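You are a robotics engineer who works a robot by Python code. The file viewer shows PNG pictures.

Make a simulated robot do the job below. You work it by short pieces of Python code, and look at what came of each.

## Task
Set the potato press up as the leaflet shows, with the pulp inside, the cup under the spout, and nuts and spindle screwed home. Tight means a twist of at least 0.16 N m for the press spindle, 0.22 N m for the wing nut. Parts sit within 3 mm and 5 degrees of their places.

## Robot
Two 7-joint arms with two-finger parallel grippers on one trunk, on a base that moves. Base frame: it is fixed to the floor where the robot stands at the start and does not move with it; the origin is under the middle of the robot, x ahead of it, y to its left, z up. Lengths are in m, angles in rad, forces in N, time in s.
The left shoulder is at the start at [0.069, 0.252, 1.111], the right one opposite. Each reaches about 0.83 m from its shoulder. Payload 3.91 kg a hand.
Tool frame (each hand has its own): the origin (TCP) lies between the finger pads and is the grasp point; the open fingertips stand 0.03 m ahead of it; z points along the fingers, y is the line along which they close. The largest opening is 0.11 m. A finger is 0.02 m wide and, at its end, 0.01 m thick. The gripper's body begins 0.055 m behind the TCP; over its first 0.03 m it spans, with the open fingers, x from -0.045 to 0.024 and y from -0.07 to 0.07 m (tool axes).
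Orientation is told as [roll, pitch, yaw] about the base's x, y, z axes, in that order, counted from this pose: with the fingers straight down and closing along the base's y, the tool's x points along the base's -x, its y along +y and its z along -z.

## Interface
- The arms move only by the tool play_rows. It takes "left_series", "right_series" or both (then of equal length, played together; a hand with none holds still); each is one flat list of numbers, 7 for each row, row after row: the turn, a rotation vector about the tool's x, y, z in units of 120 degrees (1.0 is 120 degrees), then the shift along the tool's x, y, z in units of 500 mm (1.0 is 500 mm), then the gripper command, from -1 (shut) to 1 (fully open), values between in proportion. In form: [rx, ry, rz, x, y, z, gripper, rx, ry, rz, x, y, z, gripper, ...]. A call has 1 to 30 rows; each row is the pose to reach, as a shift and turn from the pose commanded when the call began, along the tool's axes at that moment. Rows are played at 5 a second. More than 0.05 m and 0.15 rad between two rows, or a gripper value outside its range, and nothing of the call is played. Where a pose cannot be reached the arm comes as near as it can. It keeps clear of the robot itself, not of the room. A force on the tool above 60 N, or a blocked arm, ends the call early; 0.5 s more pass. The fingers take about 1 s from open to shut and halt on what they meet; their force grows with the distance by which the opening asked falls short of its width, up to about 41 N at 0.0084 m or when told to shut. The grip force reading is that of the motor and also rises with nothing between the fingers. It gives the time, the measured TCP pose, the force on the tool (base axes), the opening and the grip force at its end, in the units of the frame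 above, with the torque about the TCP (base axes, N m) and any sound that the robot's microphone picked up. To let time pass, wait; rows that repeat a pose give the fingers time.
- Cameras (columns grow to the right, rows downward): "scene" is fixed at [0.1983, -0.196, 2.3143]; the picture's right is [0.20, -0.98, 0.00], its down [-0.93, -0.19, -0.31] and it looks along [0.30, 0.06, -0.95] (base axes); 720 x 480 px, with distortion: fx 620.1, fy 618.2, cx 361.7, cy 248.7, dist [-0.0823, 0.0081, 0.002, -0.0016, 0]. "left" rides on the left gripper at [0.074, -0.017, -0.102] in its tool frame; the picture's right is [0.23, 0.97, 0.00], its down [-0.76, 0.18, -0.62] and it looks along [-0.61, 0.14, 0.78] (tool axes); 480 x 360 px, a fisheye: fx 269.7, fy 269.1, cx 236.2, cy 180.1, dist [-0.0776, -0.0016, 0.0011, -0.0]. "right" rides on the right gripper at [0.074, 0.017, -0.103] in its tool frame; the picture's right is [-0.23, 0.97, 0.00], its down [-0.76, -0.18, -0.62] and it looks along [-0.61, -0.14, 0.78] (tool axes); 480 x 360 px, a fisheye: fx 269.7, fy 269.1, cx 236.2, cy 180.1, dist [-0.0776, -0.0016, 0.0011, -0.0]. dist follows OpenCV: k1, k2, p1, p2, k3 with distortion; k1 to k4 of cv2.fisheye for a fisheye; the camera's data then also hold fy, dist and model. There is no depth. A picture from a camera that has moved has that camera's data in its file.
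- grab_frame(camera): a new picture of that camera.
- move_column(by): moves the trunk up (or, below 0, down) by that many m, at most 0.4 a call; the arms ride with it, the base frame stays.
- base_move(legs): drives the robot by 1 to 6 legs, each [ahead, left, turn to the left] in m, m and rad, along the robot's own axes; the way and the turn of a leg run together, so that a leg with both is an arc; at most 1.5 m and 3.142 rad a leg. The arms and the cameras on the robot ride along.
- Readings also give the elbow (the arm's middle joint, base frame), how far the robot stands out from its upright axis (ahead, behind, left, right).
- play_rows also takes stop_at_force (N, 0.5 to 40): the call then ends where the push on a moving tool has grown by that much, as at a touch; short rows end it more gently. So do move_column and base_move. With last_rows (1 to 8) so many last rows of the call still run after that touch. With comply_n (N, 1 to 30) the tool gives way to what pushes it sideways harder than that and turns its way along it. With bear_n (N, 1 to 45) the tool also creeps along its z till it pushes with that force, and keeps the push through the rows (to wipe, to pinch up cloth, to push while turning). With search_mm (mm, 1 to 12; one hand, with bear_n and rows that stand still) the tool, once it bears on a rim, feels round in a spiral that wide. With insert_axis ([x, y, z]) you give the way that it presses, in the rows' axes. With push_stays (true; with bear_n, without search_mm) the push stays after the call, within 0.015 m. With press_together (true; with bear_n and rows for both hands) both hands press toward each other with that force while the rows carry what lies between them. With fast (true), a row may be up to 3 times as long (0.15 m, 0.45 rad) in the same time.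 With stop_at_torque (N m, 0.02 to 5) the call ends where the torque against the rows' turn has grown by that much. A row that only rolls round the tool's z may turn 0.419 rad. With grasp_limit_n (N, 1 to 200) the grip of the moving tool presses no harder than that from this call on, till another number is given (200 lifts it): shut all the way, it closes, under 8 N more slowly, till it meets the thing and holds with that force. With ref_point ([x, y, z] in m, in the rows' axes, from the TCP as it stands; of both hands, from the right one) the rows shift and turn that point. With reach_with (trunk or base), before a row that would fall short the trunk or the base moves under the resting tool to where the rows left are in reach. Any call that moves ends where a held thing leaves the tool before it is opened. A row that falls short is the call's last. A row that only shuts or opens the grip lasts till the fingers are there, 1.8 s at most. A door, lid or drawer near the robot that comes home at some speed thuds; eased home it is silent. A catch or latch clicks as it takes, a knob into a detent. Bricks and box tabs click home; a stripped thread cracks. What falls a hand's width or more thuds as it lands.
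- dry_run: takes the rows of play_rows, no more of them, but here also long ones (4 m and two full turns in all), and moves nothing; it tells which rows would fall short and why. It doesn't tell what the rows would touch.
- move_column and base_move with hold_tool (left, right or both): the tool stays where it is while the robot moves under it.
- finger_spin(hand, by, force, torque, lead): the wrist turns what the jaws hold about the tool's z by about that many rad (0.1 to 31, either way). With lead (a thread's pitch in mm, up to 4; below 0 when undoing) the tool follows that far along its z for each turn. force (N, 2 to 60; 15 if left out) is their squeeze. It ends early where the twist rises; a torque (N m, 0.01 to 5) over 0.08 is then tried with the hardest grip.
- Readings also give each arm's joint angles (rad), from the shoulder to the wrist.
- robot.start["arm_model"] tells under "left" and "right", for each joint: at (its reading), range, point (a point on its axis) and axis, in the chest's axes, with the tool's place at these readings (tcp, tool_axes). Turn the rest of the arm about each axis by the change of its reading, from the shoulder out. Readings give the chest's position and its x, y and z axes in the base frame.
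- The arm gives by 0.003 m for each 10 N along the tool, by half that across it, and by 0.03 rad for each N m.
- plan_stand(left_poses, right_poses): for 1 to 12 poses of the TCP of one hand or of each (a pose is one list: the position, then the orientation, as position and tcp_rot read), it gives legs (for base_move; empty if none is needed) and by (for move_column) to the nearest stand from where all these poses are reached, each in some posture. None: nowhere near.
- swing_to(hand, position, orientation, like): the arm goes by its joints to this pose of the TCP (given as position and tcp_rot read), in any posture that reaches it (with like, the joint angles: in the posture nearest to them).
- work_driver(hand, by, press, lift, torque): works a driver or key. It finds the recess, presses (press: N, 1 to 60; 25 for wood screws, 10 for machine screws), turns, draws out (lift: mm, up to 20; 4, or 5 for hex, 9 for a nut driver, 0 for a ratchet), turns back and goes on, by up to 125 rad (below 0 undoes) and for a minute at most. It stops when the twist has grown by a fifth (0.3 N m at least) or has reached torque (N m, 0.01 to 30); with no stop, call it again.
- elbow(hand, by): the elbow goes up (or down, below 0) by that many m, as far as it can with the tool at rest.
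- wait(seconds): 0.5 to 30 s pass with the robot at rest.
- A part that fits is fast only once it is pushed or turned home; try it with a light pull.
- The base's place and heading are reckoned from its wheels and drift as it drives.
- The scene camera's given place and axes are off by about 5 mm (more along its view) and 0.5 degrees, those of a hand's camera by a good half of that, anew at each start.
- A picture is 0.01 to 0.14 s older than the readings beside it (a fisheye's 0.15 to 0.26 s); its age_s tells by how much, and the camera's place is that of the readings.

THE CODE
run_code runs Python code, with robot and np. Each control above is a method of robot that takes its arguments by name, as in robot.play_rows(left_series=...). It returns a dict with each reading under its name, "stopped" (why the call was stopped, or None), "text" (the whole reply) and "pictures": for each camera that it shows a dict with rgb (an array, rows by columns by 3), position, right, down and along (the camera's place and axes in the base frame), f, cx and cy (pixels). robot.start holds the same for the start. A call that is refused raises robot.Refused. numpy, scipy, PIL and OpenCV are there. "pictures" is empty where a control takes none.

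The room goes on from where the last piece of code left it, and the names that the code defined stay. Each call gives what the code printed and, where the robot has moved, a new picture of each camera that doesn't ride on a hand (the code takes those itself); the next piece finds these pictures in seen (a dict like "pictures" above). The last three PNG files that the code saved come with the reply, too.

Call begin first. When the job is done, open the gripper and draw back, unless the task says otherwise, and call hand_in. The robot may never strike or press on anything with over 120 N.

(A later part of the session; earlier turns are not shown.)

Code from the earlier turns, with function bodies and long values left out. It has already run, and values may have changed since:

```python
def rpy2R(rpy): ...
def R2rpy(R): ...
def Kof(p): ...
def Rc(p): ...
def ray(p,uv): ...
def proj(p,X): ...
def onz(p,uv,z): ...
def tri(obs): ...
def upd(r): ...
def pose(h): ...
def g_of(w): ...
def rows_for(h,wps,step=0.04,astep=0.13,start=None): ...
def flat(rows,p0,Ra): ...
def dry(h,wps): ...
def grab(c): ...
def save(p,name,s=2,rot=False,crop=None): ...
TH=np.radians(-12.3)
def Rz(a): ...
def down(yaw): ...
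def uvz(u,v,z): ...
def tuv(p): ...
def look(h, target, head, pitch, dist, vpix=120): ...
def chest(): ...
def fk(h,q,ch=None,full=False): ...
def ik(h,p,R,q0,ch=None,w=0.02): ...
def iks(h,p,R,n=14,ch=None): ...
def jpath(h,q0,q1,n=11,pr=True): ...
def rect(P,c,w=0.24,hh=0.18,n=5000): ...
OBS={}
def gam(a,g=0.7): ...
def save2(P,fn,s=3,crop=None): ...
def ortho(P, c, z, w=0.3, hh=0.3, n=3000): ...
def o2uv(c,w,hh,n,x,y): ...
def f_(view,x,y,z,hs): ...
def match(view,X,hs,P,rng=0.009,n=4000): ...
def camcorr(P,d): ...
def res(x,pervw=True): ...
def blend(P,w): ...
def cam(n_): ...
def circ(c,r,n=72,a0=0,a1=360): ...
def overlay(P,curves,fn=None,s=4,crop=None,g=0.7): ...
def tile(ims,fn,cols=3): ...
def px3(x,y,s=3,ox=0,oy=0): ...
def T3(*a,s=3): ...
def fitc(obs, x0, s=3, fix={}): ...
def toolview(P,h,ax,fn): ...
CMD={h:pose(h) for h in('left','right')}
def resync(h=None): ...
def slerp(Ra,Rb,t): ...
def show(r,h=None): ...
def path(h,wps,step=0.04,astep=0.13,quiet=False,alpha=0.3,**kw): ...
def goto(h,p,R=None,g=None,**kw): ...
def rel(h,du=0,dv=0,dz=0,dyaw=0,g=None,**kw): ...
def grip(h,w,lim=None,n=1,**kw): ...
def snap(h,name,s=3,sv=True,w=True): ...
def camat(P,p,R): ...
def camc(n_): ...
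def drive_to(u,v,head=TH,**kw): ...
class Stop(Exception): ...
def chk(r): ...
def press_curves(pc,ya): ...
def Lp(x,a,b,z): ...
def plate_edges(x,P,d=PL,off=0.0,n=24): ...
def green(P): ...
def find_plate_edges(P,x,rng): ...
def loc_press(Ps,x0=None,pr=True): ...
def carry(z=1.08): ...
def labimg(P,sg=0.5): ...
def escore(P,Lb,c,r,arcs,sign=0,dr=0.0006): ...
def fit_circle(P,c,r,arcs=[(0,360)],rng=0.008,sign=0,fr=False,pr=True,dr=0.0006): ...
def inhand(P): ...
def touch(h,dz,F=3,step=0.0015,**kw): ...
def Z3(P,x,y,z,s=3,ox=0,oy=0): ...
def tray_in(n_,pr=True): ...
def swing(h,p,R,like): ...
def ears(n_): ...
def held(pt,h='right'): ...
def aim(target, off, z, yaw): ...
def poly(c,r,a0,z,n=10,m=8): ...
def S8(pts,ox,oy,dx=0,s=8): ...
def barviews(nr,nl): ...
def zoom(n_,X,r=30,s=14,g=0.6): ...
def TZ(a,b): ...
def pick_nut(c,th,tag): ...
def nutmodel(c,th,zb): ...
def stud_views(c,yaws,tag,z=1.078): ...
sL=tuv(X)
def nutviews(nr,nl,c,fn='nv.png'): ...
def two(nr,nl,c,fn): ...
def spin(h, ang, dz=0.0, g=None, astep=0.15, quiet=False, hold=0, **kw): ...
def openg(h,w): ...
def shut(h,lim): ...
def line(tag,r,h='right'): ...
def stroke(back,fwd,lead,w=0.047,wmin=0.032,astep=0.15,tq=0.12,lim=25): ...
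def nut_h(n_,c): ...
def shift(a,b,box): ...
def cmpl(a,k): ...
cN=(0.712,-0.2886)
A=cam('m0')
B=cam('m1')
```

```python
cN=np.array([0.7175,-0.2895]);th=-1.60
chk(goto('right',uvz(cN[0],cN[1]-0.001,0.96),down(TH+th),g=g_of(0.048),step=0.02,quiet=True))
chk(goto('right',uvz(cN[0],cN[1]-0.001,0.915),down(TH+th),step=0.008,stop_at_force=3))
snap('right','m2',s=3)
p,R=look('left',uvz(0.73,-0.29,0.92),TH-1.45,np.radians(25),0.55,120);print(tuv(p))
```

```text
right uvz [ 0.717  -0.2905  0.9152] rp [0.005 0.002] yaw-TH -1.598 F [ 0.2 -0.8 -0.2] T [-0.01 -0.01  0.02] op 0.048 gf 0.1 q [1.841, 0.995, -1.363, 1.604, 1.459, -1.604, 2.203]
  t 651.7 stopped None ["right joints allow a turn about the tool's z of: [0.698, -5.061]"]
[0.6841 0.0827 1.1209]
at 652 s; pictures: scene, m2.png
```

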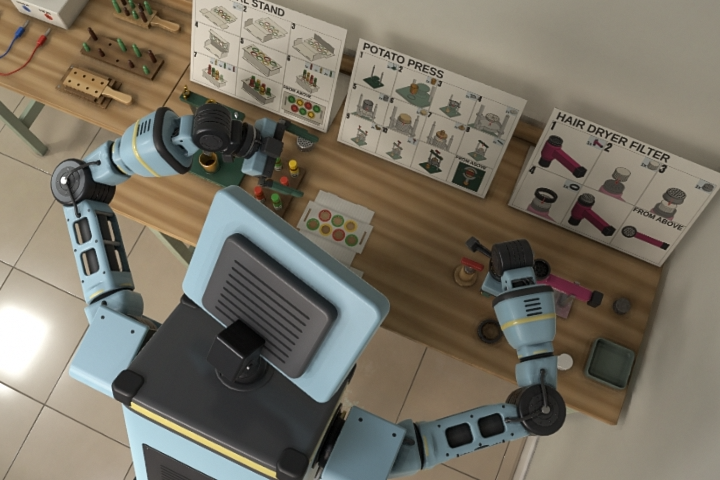

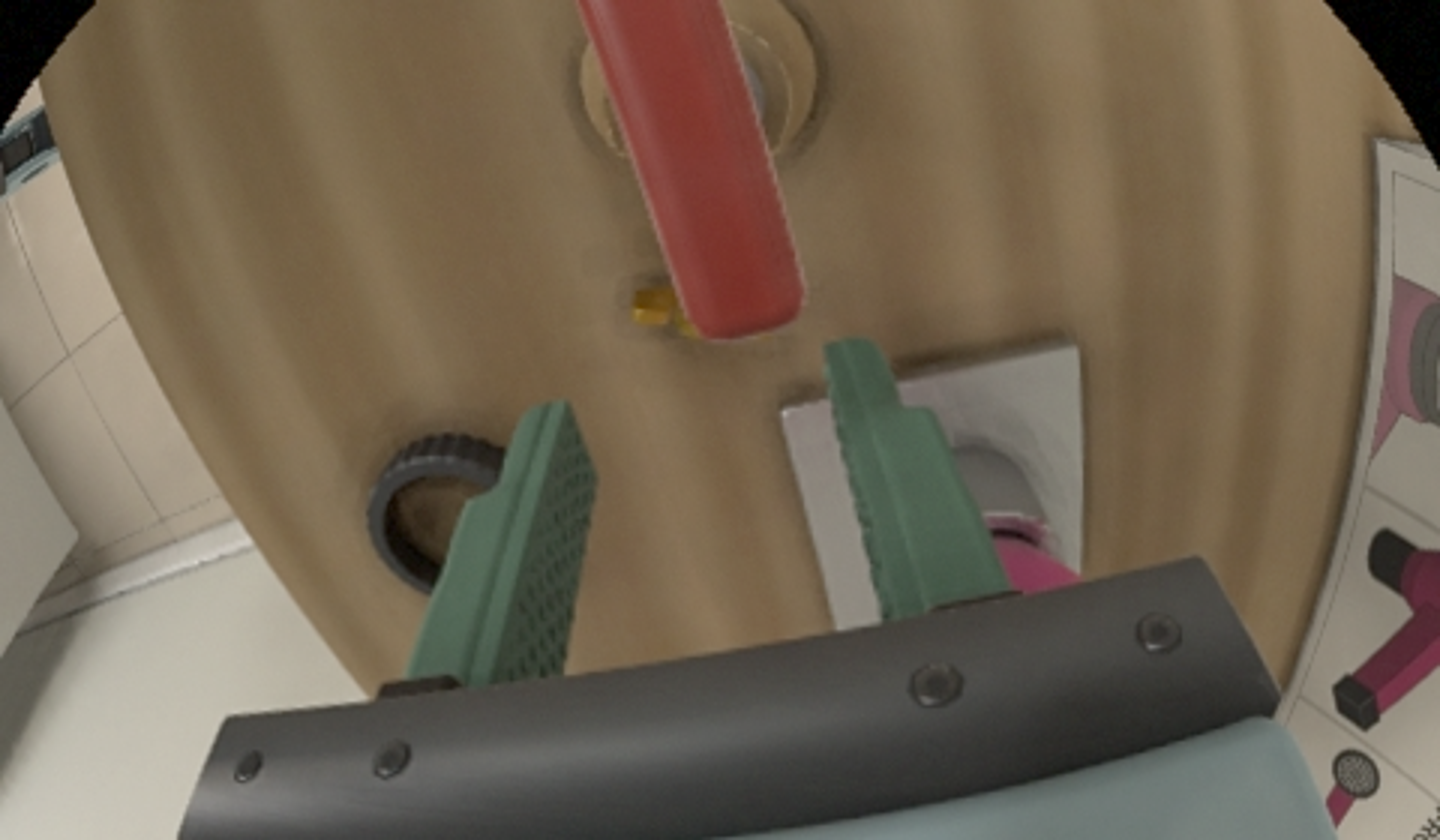

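```python
print(T3(('m1',741,126),('m2',758,336)))
print(T3(('m0',833,352),('m2',758,336)))
C=cam('m2')
for z in(0.915,0.92,0.925,0.93): print(z,Z3(C,700,335,z),Z3(C,806,300,z),Z3(B,710,122,z),Z3(B,768,112,z))
print(tuv(C['position']))
```

```text
(array([ 0.7332, -0.2573,  0.9256]), [[0.6, -0.0], [-1.2, 0.1]])
(array([ 0.7322, -0.2582,  0.9205]), [[-1.1, 1.7], [-3.8, -2.6]])
0.915 [ 0.7253 -0.2599  0.915 ] [ 0.741  -0.2583  0.915 ] [ 0.7249 -0.256   0.915 ] [ 0.7407 -0.2564  0.915 ]
0.92 [ 0.7259 -0.2578  0.92  ] [ 0.7408 -0.2563  0.92  ] [ 0.7251 -0.2552  0.92  ] [ 0.7405 -0.2556  0.92  ]
0.925 [ 0.7265 -0.2556  0.925 ] [ 0.7407 -0.2542  0.925 ] [ 0.7252 -0.2545  0.925 ] [ 0.7403 -0.2549  0.925 ]
0.93 [ 0.7271 -0.2535  0.93  ] [ 0.7405 -0.2521  0.93  ] [ 0.7254 -0.2538  0.93  ] [ 0.7401 -0.2541  0.93  ]
[ 0.7378 -0.2149  1.02  ]
at 652 s; pictures: none, as the robot has not moved
```

```python
r=goto('right',uvz(cN[0],cN[1]-0.001,0.875),down(TH+th),step=0.004,stop_at_force=2.5)
chk(r)
r=goto('right',uvz(cN[0],cN[1]-0.0005,0.8545),down(TH+th),step=0.002,stop_at_force=2.5)
snap('right','m3',s=3);snap('left','m3l',s=3)
```

```text
right uvz [ 0.7174 -0.2919  0.8754] rp [-0.001 -0.002] yaw-TH -1.598 F [-0.4  0.3 -0.3] T [-0.01 -0.01  0.03] op 0.048 gf 0.0 q [1.785, 0.983, -1.405, 1.578, 1.428, -1.524, 2.196]
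  t 654.9 stopped None ["right joints allow a turn about the tool's z of: [0.698, -5.061]"]
right uvz [ 0.7173 -0.2888  0.8539] rp [-0.001 -0.002] yaw-TH -1.598 F [-0.1  0.4 -0.6] T [-0.    0.01  0.01] op 0.048 gf 0.1 q [1.751, 0.972, -1.412, 1.562, 1.407, -1.489, 2.192]
  t 657.4 stopped None ["right joints allow a turn about the tool's z of: [0.698, -5.061]"]
at 658 s; pictures: scene, m3.png, m3l.png
```

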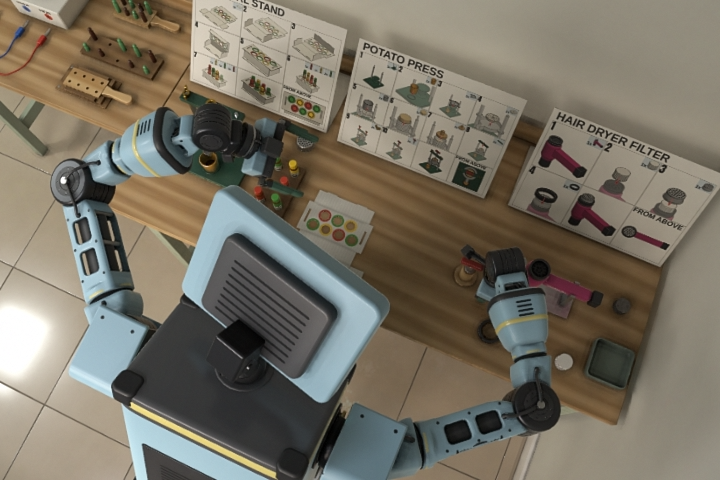

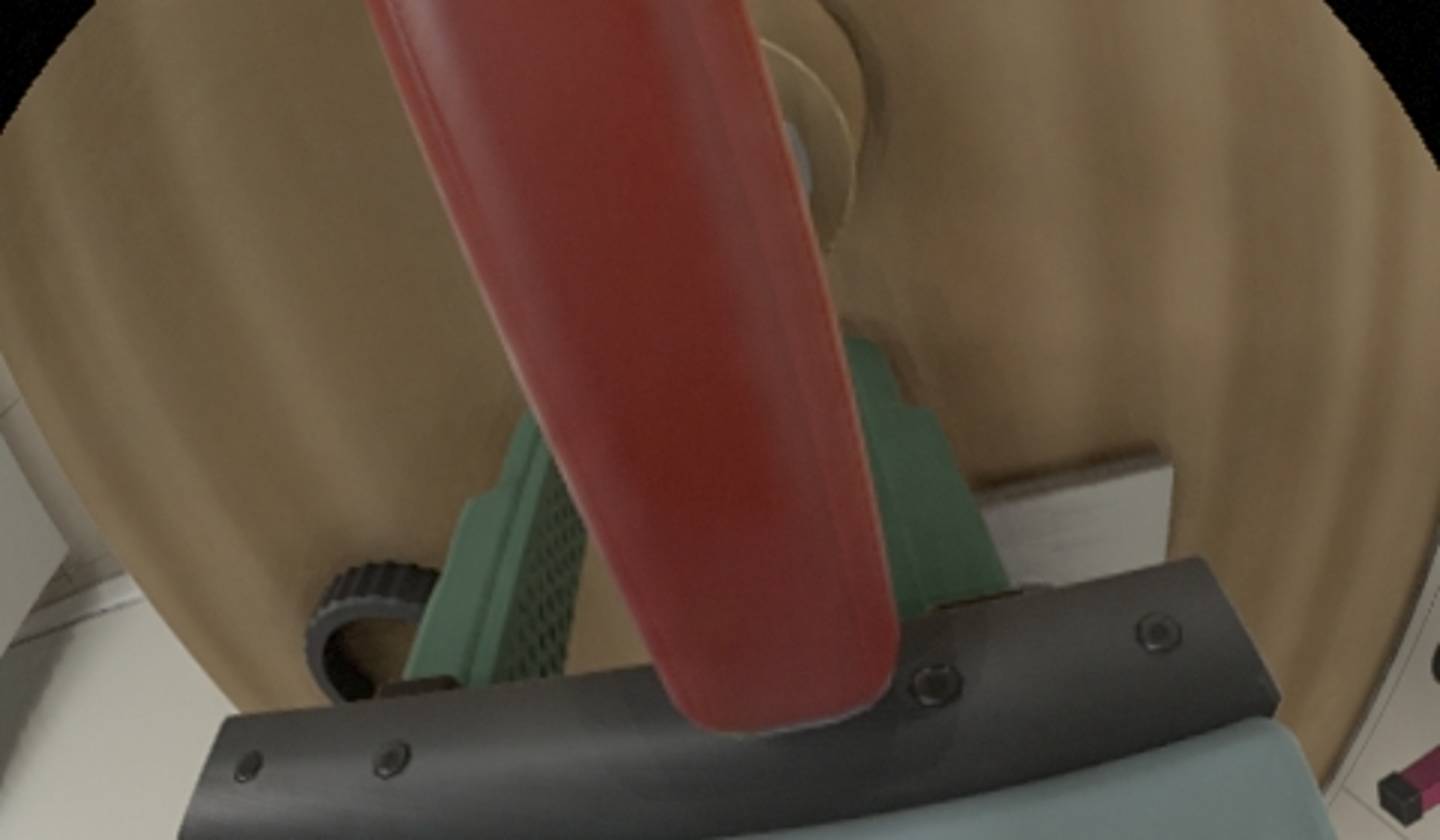

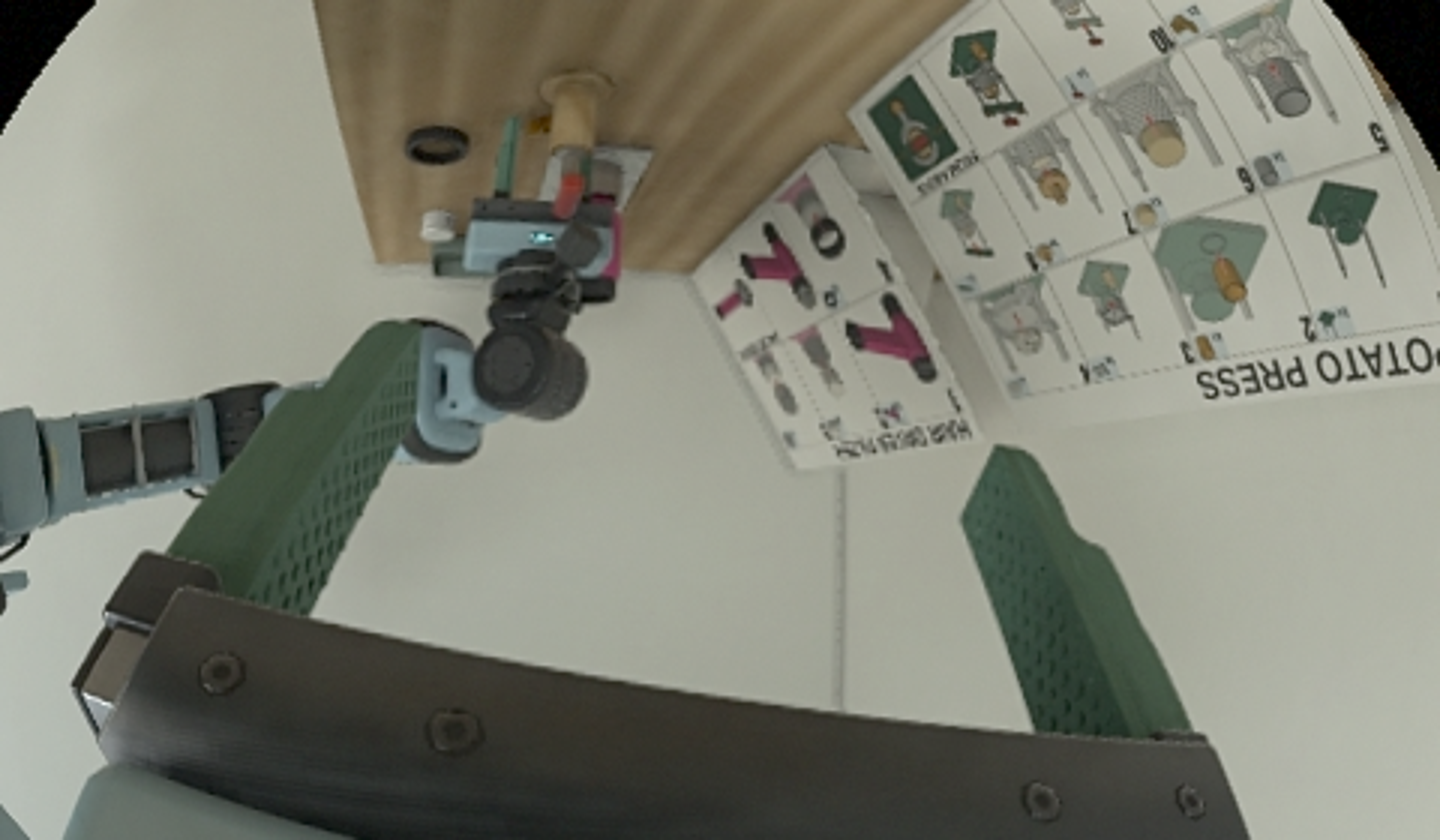

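```python
r=grip('right',0,lim=22,n=2)
if r['right_opening']>0.012:
    chk(rel('right',dz=0.02,dv=-0.001,step=0.004))
    chk(rel('right',dz=0.09,step=0.012))
    snap('right','m4',s=3)
```

```text
right uvz [ 0.7174 -0.2889  0.8541] rp [-0.001 -0.002] yaw-TH -1.598 F [-0.4 -0.2 -1.5] T [ 0.04  0.01 -0.01] op 0.0328 gf 19.4 q [1.751, 0.972, -1.412, 1.562, 1.407, -1.489, 2.192]
  t 659.8 stopped None ["right joints allow a turn about the tool's z of: [0.698, -5.061]"]
right uvz [ 0.7176 -0.2908  0.8737] rp [-0.001 -0.002] yaw-TH -1.598 F [ 0.6  0.4 -0.2] T [-0.02  0.03 -0.01] op 0.0328 gf 19.1 q [1.775, 0.983, -1.393, 1.578, 1.422, -1.527, 2.192]
  t 661.3 stopped None ["right joints allow a turn about the tool's z of: [0.698, -5.061]"]
right uvz [ 0.7177 -0.2908  0.965 ] rp [-0.001 -0.002] yaw-TH -1.598 F [-0.1  1.1  0.3] T [0.   0.   0.01] op 0.0327 gf 19.3 q [1.92, 0.99, -1.333, 1.595, 1.504, -1.709, 2.203]
  t 663.3 stopped None ["right joints allow a turn about the tool's z of: [0.698, -5.061]"]
at 664 s; pictures: scene, m4.png
```

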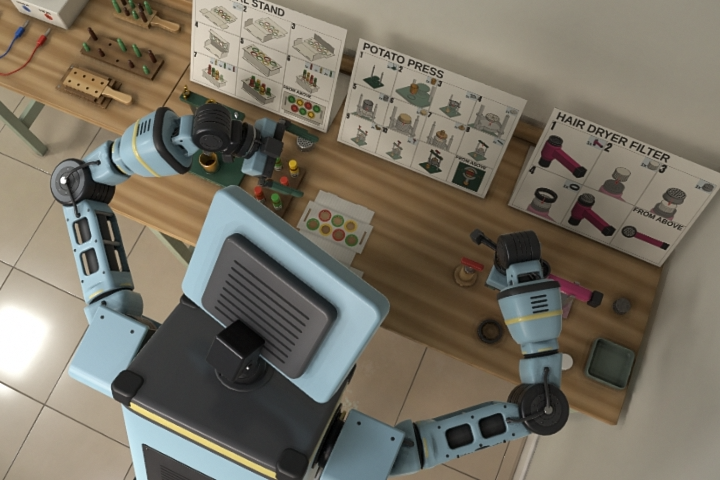

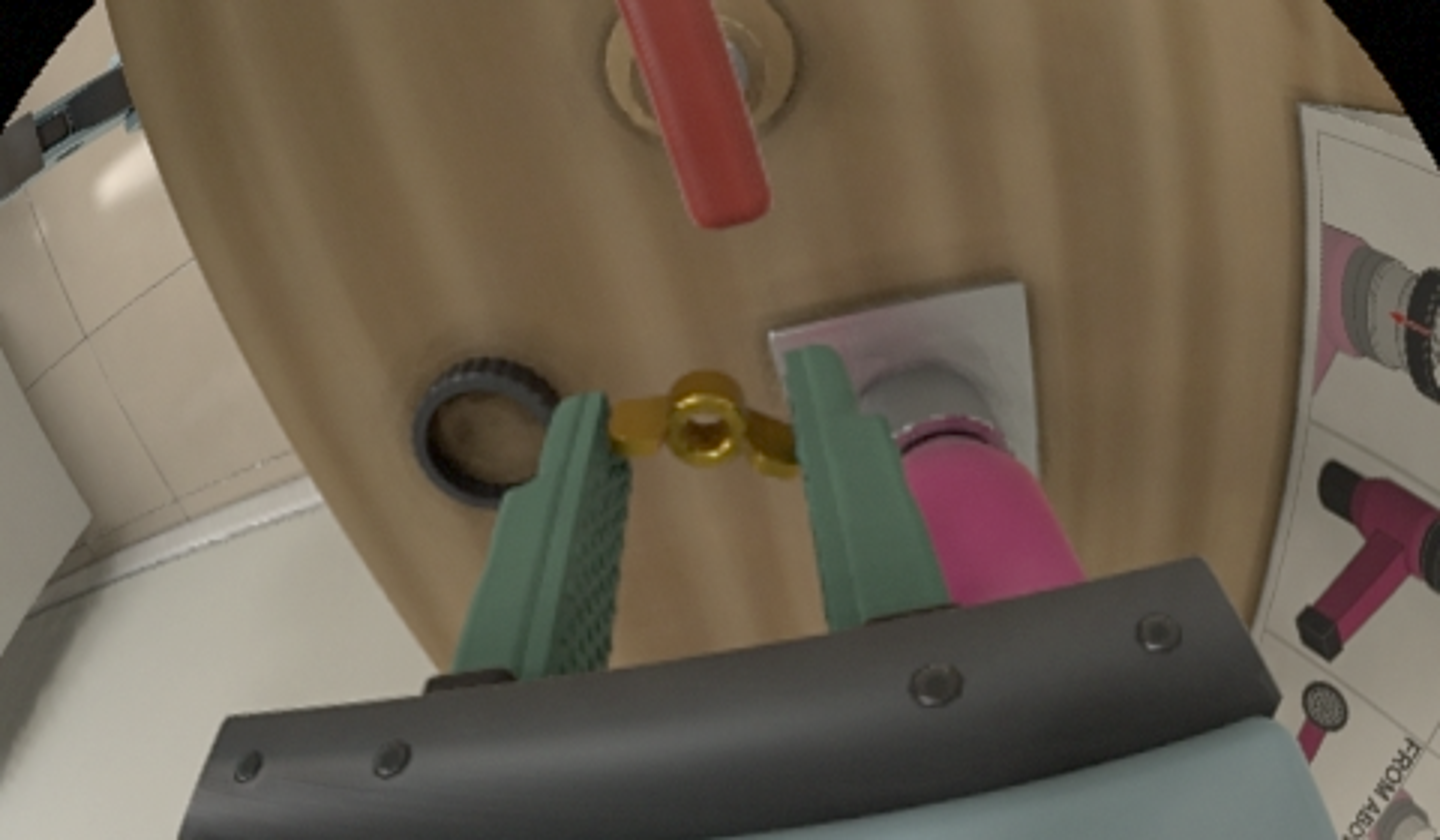

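```python
chk(rel('right',dz=0.045,step=0.015,quiet=True))
cF=np.array([0.68,-0.08])
chk(goto('right',uvz(cF[0],cF[1],1.01),down(TH+0.388),step=0.025,quiet=True))
chk(goto('right',uvz(cF[0],cF[1],0.862),down(TH+0.388),step=0.02))
r=touch('right',-0.012,F=2,step=0.001)
```

```text
right uvz [ 0.6787 -0.0798  0.8626] rp [ 0.    -0.003] yaw-TH 0.384 F [ 0.3 -0.1 -0.4] T [-0.04  0.    0.01] op 0.0327 gf 18.6 q [1.787, 0.623, -1.471, 1.756, 1.354, -1.555, 0.75]
  t 670.6 stopped None ["right joints allow a turn about the tool's z of: [2.269, -3.665]"]
right uvz [ 0.6801 -0.0809  0.8552] rp [ 0.    -0.003] yaw-TH 0.384 F [-0.1  0.3  0.1] T [-0.02 -0.02  0.01] op 0.0327 gf 19.1 q [1.775, 0.618, -1.475, 1.745, 1.342, -1.545, 0.745]
  t 673.1 stopped stopped in row 10 (right hand): the force on the tool changed by as much as was asked; the commanded pose now lies on the row's line, as far along as the tool got ["right joints allow a turn about the tool's z of: [2.269, -3.665]", "stopped in row 10 (right hand): the force on the tool changed by as much as was asked; the commanded pose now lies on the row's line, as far along as the tool got"]
at 673 s; pictures: scene
```

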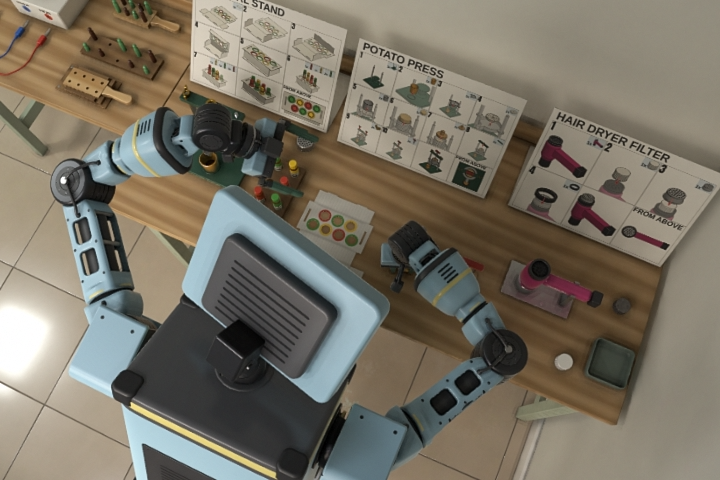

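```python
chk(rel('right',dz=-0.0005,step=0.001,quiet=True))
grip('right',0.052,n=2)
chk(rel('right',dz=0.03,step=0.01,quiet=True))
c2=pick_nut(cF,0.0,'n2')
overlay(camc('n2a'),nutmodel(c2,0.0,0.8195),'a.png',s=10,crop=(190,85,285,150))
```

```text
right uvz [ 0.6803 -0.0802  0.8536] rp [ 0.002 -0.003] yaw-TH 0.384 F [-0.9 -0.1 -0.5] T [ 0.03  0.01 -0.01] op 0.052 gf 0.1 q [1.773, 0.618, -1.477, 1.744, 1.342, -1.543, 0.745]
  t 674.1 stopped None ["right joints allow a turn about the tool's z of: [2.269, -3.665]"]
circle [ 0.6795 -0.079   0.8293] r 0.0042 score 3.35
at 678 s; pictures: scene, a.png
```

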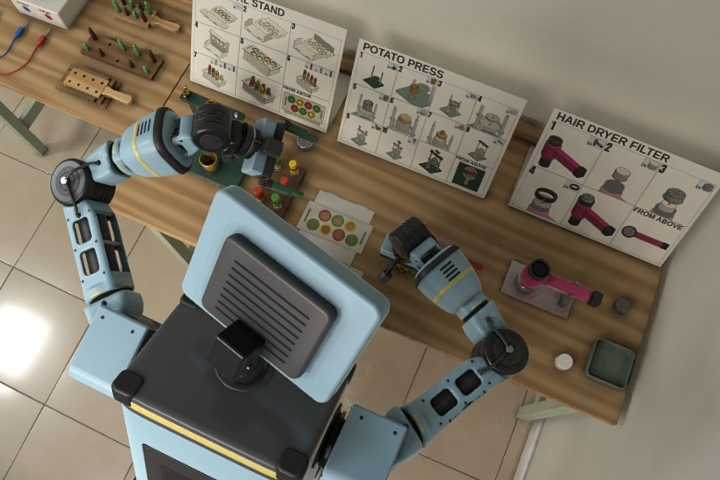

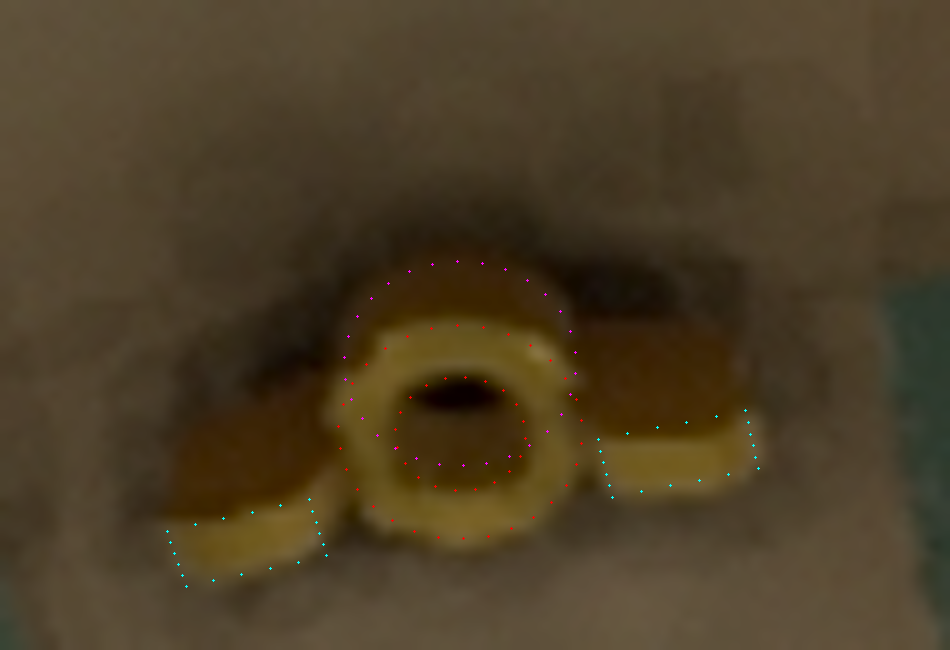

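```python
th=-0.03
chk(goto('right',uvz(c2[0],c2[1],0.862),down(TH+th),step=0.005,quiet=True))
chk(goto('right',uvz(c2[0],c2[1],0.8538),down(TH+th),step=0.003))
r=grip('right',0,lim=30,n=2)
chk(rel('right',dz=0.01,step=0.003,quiet=True))
chk(rel('right',dz=0.10,step=0.02))
snap('right','n2h',sv=False)
Ph=inhand('n2h')
ch2=fit_circle(Ph,(0,0,-0.0245),0.0042,rng=0.003,sign=0,dr=0.0005)
overlay(Ph,nutmodel(np.array([0,0,0.]),0.0,-0.0343),'a.png',s=10,crop=(190,100,285,175))
```

```text
right uvz [ 0.6795 -0.0772  0.8527] rp [ 0.    -0.001] yaw-TH -0.023 F [0.3 0.1 0. ] T [-0.06 -0.02  0.  ] op 0.052 gf 0.0 q [1.756, 0.611, -1.452, 1.744, 1.33, -1.56, 1.154]
  t 679.6 stopped None ["right joints allow a turn about the tool's z of: [1.92, -4.189]"]
right uvz [ 0.6795 -0.0772  0.8527] rp [ 0.002 -0.004] yaw-TH -0.030 F [ 0.1 -0.5  0.4] T [-0.01 -0.03 -0.02] op 0.0347 gf 27.3 q [1.754, 0.611, -1.452, 1.744, 1.328, -1.56, 1.161]
  t 680.5 stopped None ["right joints allow a turn about the tool's z of: [1.92, -4.189]"]
right uvz [ 0.6779 -0.0783  0.9635] rp [ 0.002 -0.004] yaw-TH -0.030 F [ 0.5 -0.4  0.8] T [0.01 0.   0.  ] op 0.0347 gf 27.5 q [1.916, 0.616, -1.344, 1.785, 1.501, -1.74, 1.194]
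  t 683.0 stopped None ["right joints allow a turn about the tool's z of: [1.745, -4.189]"]
circle [ 0.002   0.0002 -0.0245] r 0.0042 score 3.34
at 684 s; pictures: scene, a.png
```

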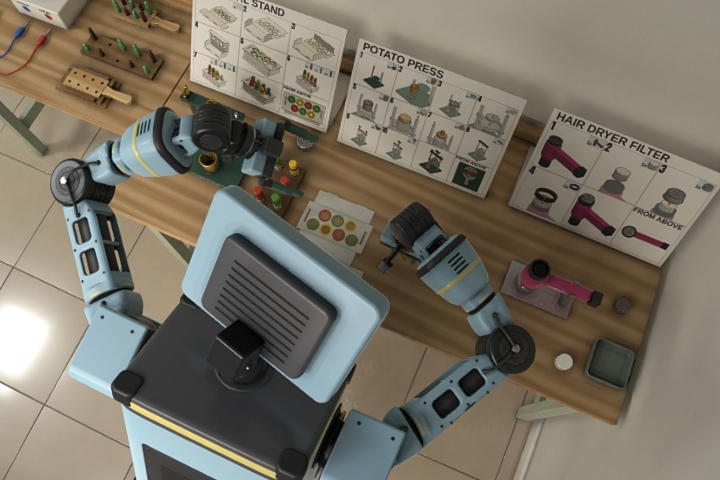

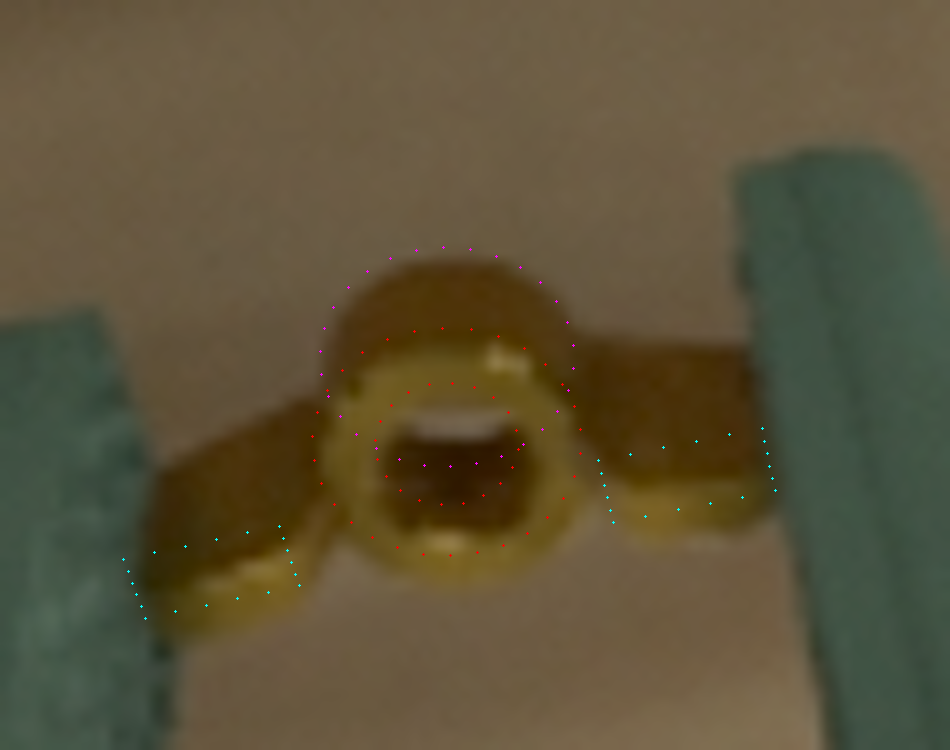

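```python
ks=[k for k in OBS if OBS[k]['hand']=='right' and 0.033<OBS[k]['op']<0.037]
print([(k,tuv(OBS[k]['tp']).round(3).tolist()) for k in ks])
tile([overlay(inhand(k),nutmodel(np.array([0,0,0.]),0.0,-0.0343),s=8,crop=(195,110,280,170)) for k in (ks[0],'n2h')],'a.png',2)
```

```text
[('n4', [0.668, 0.652, 0.854]), ('n5', [0.668, 0.651, 0.867]), ('sl0', [0.832, 0.57, 1.08]), ('sl1', [0.806, 0.587, 1.077]), ('sl2', [0.786, 0.562, 1.076]), ('n6', [0.811, 0.562, 1.064]), ('n7', [0.809, 0.564, 1.067]), ('n8', [0.81, 0.565, 1.067]), ('n9', [0.811, 0.563, 1.059]), ('n10', [0.811, 0.563, 1.058]), ('n11', [0.811, 0.564, 1.056]), ('n12', [0.811, 0.564, 1.054]), ('nr', [0.81, 0.564, 1.052]), ('nr2', [0.81, 0.564, 1.052]), ('nr3', [0.81, 0.564, 1.052]), ('n2h', [0.678, -0.078, 0.963])]
at 684 s; pictures: a.png
```

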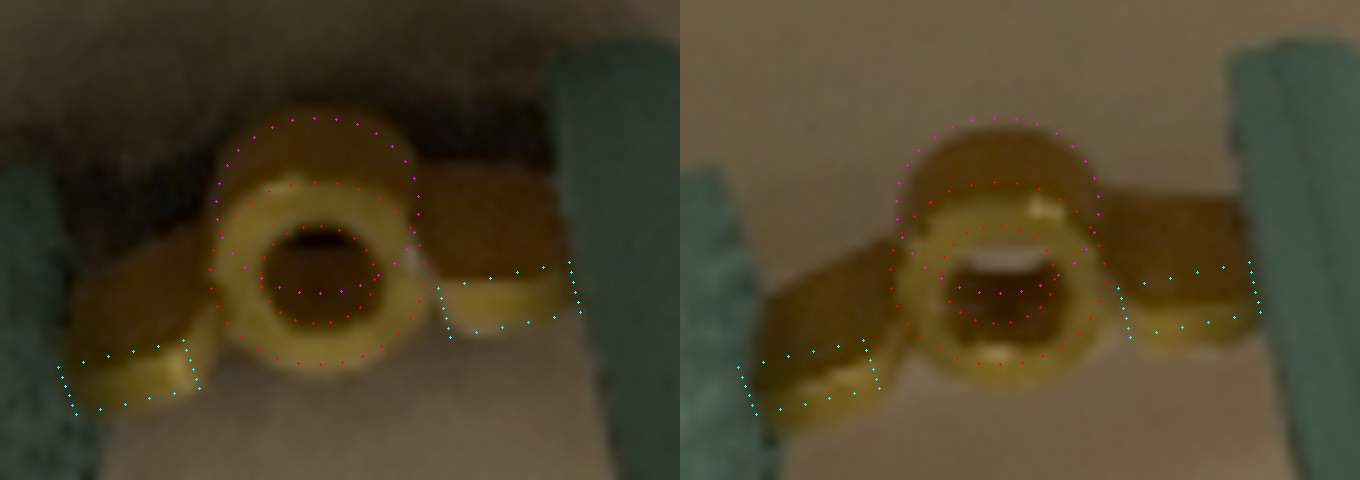

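```python
chk(goto('right',uvz(c2[0],c2[1],0.860),down(TH+th),step=0.02,alpha=0,quiet=True))
r=goto('right',uvz(c2[0],c2[1],0.8505),down(TH+th),step=0.0007,alpha=0,stop_at_force=2)
print(tuv(CMD['right'][0]))
r=upd(robot.wait(seconds=0.5));line('w',r)
snap('right','n2t',sv=False)
grip('right',0.046,n=2)
snap('right','n2u',sv=False)
tile([overlay(inhand(k),nutmodel(np.array([0,0,0.]),0.0,-0.0343),s=8,crop=(195,110,280,170)) for k in ('n2t','n2u')],'a.png',2)
print(tuv(CMD['right'][0]),tuv(pose('right')[0]))
```

```text
right uvz [ 0.6789 -0.0788  0.8537] rp [ 0.002 -0.004] yaw-TH -0.030 F [ 0.1 -0.6 -0.1] T [ 0.    0.   -0.01] op 0.0347 gf 27.9 q [1.752, 0.614, -1.449, 1.744, 1.328, -1.562, 1.157]
  t 688.1 stopped stopped in row 12 (right hand): the force on the tool changed by as much as was asked; the commanded pose now lies on the row's line, as far along as the tool got ["right joints allow a turn about the tool's z of: [1.92, -4.189]", "stopped in row 12 (right hand): the force on the tool changed by as much as was asked; the commanded pose now lies on the row's line, as far along as the tool got"]
[ 0.6789 -0.0788  0.8537]
w z 0.8537 yaw -0.03 F [-0.5  0.8  0.9] Tz -0.02 op 0.0347 gf 27.9 q6,7 [-1.562, 1.157] []
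right uvz [ 0.679  -0.0788  0.8537] rp [ 0.002 -0.004] yaw-TH -0.030 F [-0.4  0.  -1.1] T [ 0.    0.   -0.02] op 0.0457 gf 0.1 q [1.752, 0.614, -1.449, 1.744, 1.328, -1.562, 1.157]
  t 689.6 stopped None ["right joints allow a turn about the tool's z of: [1.92, -4.189]"]
[ 0.6789 -0.0788  0.8537] [ 0.679  -0.0788  0.8537]
at 690 s; pictures: scene, a.png
```

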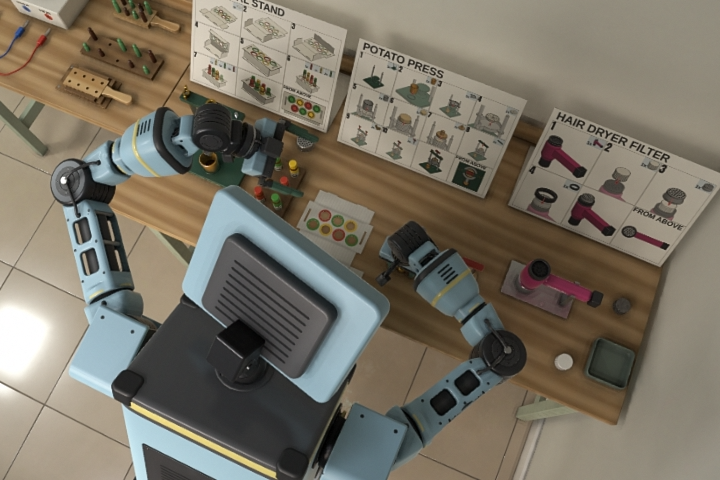

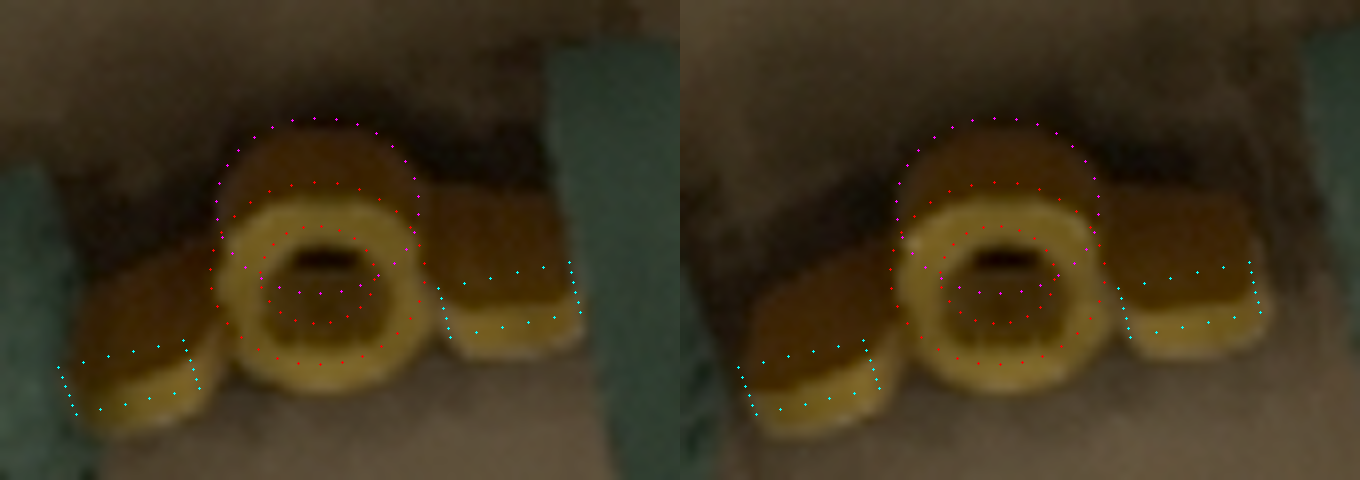

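```python
chk(rel('right',du=0.0017,step=0.002,quiet=True))
r=grip('right',0,lim=30,n=2)
snap('right','n2v',sv=False)
chk(rel('right',dz=0.01,step=0.003,quiet=True))
chk(rel('right',dz=0.10,step=0.02))
snap('right','n2w',sv=False)
for k in('n4','n2v','n2w'): fit_circle(inhand(k),(0,0,-0.0245),0.0042,rng=0.003,sign=-1,dr=0.0005)
tile([overlay(inhand(k),nutmodel(np.array([0,0,0.]),0.0,-0.0343),s=7,crop=(195,110,280,170)) for k in ('n4','n2v','n2w')],'a.png',3)
```

```text
right uvz [ 0.6816 -0.0793  0.8536] rp [ 0.002 -0.004] yaw-TH -0.030 F [-0.2  0.4  0.2] T [-0.   -0.03  0.04] op 0.0351 gf 24.6 q [1.752, 0.611, -1.449, 1.737, 1.328, -1.562, 1.152]
  t 691.9 stopped None ["right joints allow a turn about the tool's z of: [2.094, -4.189]"]
right uvz [ 0.6811 -0.0781  0.9626] rp [ 0.002 -0.004] yaw-TH -0.030 F [0.9 0.5 0.5] T [ 0.02 -0.01 -0.05] op 0.0351 gf 24.6 q [1.93, 0.613, -1.349, 1.773, 1.504, -1.738, 1.185]
  t 695.0 stopped None ["right joints allow a turn about the tool's z of: [1.745, -4.189]"]
circle [ 0.0003  0.0002 -0.0245] r 0.0042 score 3.90
circle [ 0.0003  0.0002 -0.0245] r 0.0042 score 3.42
circle [ 0.0001  0.0002 -0.0245] r 0.0042 score 2.87
at 695 s; pictures: scene, a.png
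```

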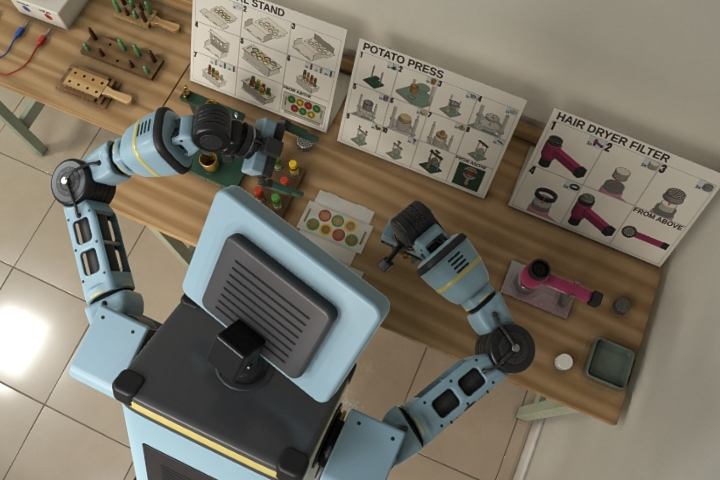

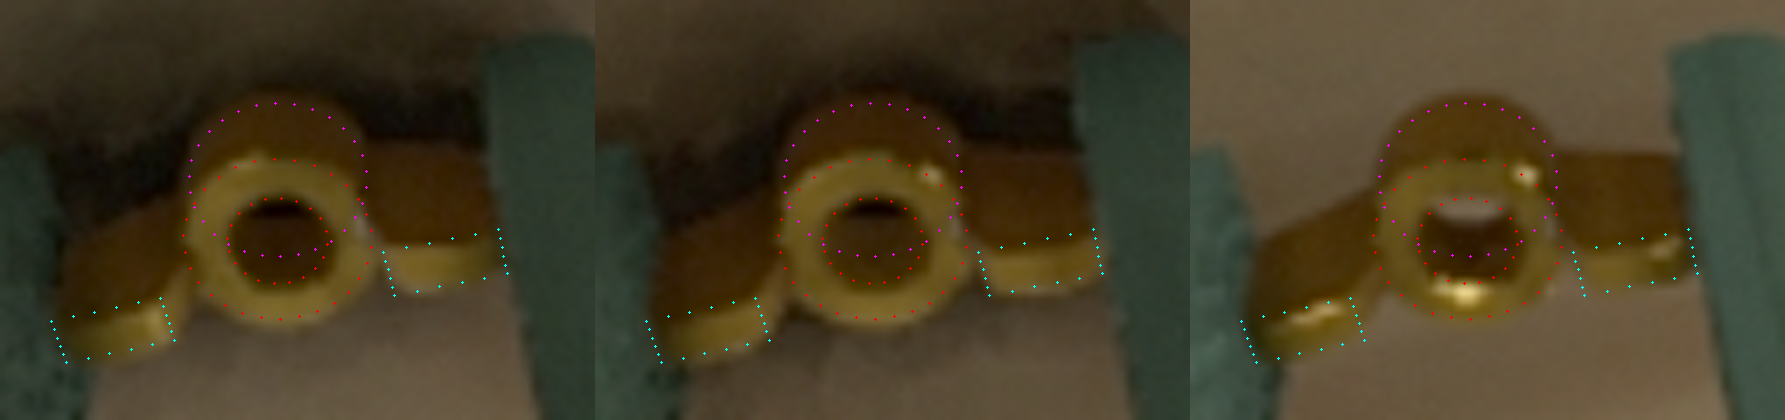

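```python
chk(goto('right',carry(1.09),down(TH+0.0),step=0.03,quiet=True))
chk(drive_to(0.20,0.58))
sR=np.array([0.8098,0.429,1.027])
chk(goto('right',uvz(0.79,0.43,1.11),down(TH+0.0),step=0.025))
snap('right','q0',sv=False)
overlay(camc('q0'),[circ((sR[0],sR[1],1.027),0.0035,16),circ((0.810,0.497,1.0215),0.0133,40),circ((sL[0],sL[1],1.0266),0.0035,16)],'a.png',s=4,crop=(100,20,460,220))
```

```text
left uvz [0.7208 0.7112 1.1601] rp [ 0.286 -0.881] yaw-TH -1.602 F [ 0.7 -0.2  0.3] T [ 0.01  0.02 -0.01] op 0.1099 gf 0.0 q [2.178, 0.853, -1.307, 1.817, 1.991, -1.016, -0.517]
right uvz [0.6014 0.4006 1.0922] rp [-0.007  0.004] yaw-TH 0.013 F [-0.4  0.5  0.1] T [-0.01  0.01  0.03] op 0.0351 gf 25.0 q [2.241, 0.812, -1.309, 2.094, 1.904, -1.852, 1.361]
  t 702.1 stopped None []
base [0.1955 0.5896 0.    ] 0.029675497995302558 [0.599, 0.292, 0.557, 0.544] [0.3627, 0.5219, 1.1411]
right uvz [0.7902 0.4326 1.1079] rp [-0.003  0.002] yaw-TH 0.004 F [-1.3 -0.5  0.3] T [0.01 0.   0.  ] op 0.0351 gf 24.8 q [2.232, 0.433, -1.361, 1.236, 1.642, -1.899, 0.855]
  t 704.1 stopped None ["right joints allow a turn about the tool's z of: [2.094, -3.84]"]
at 705 s; pictures: scene, a.png
```

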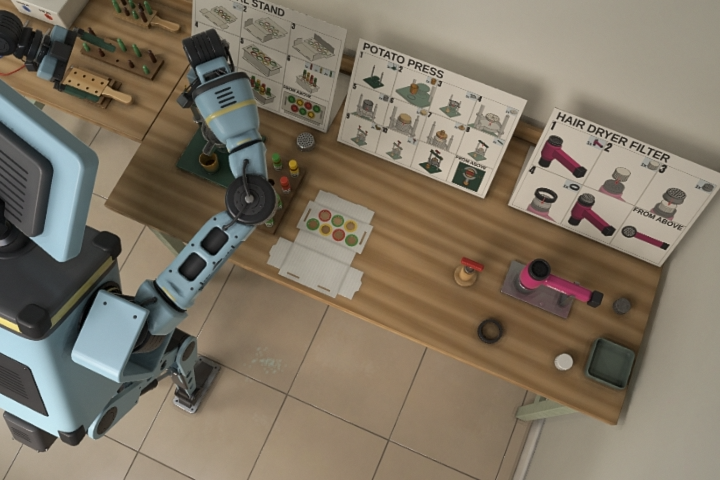

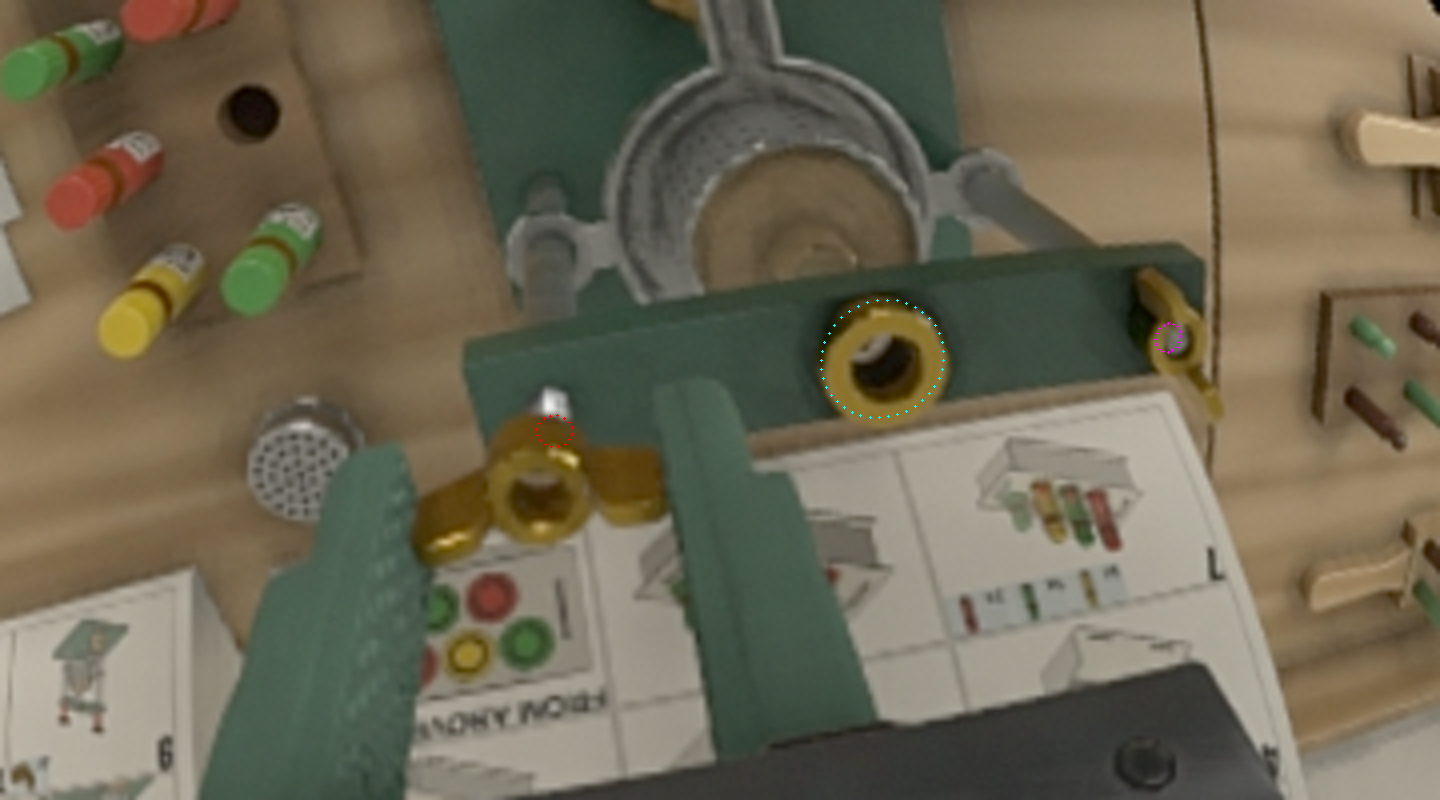

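```python
sR=np.array([0.8106,0.4295,1.0266])
ims=stud_views(sR,[0.0,1.57,3.0],'sr')
tile(ims,'a.png',2)
```

```text
at 713 s; pictures: scene, a.png
```

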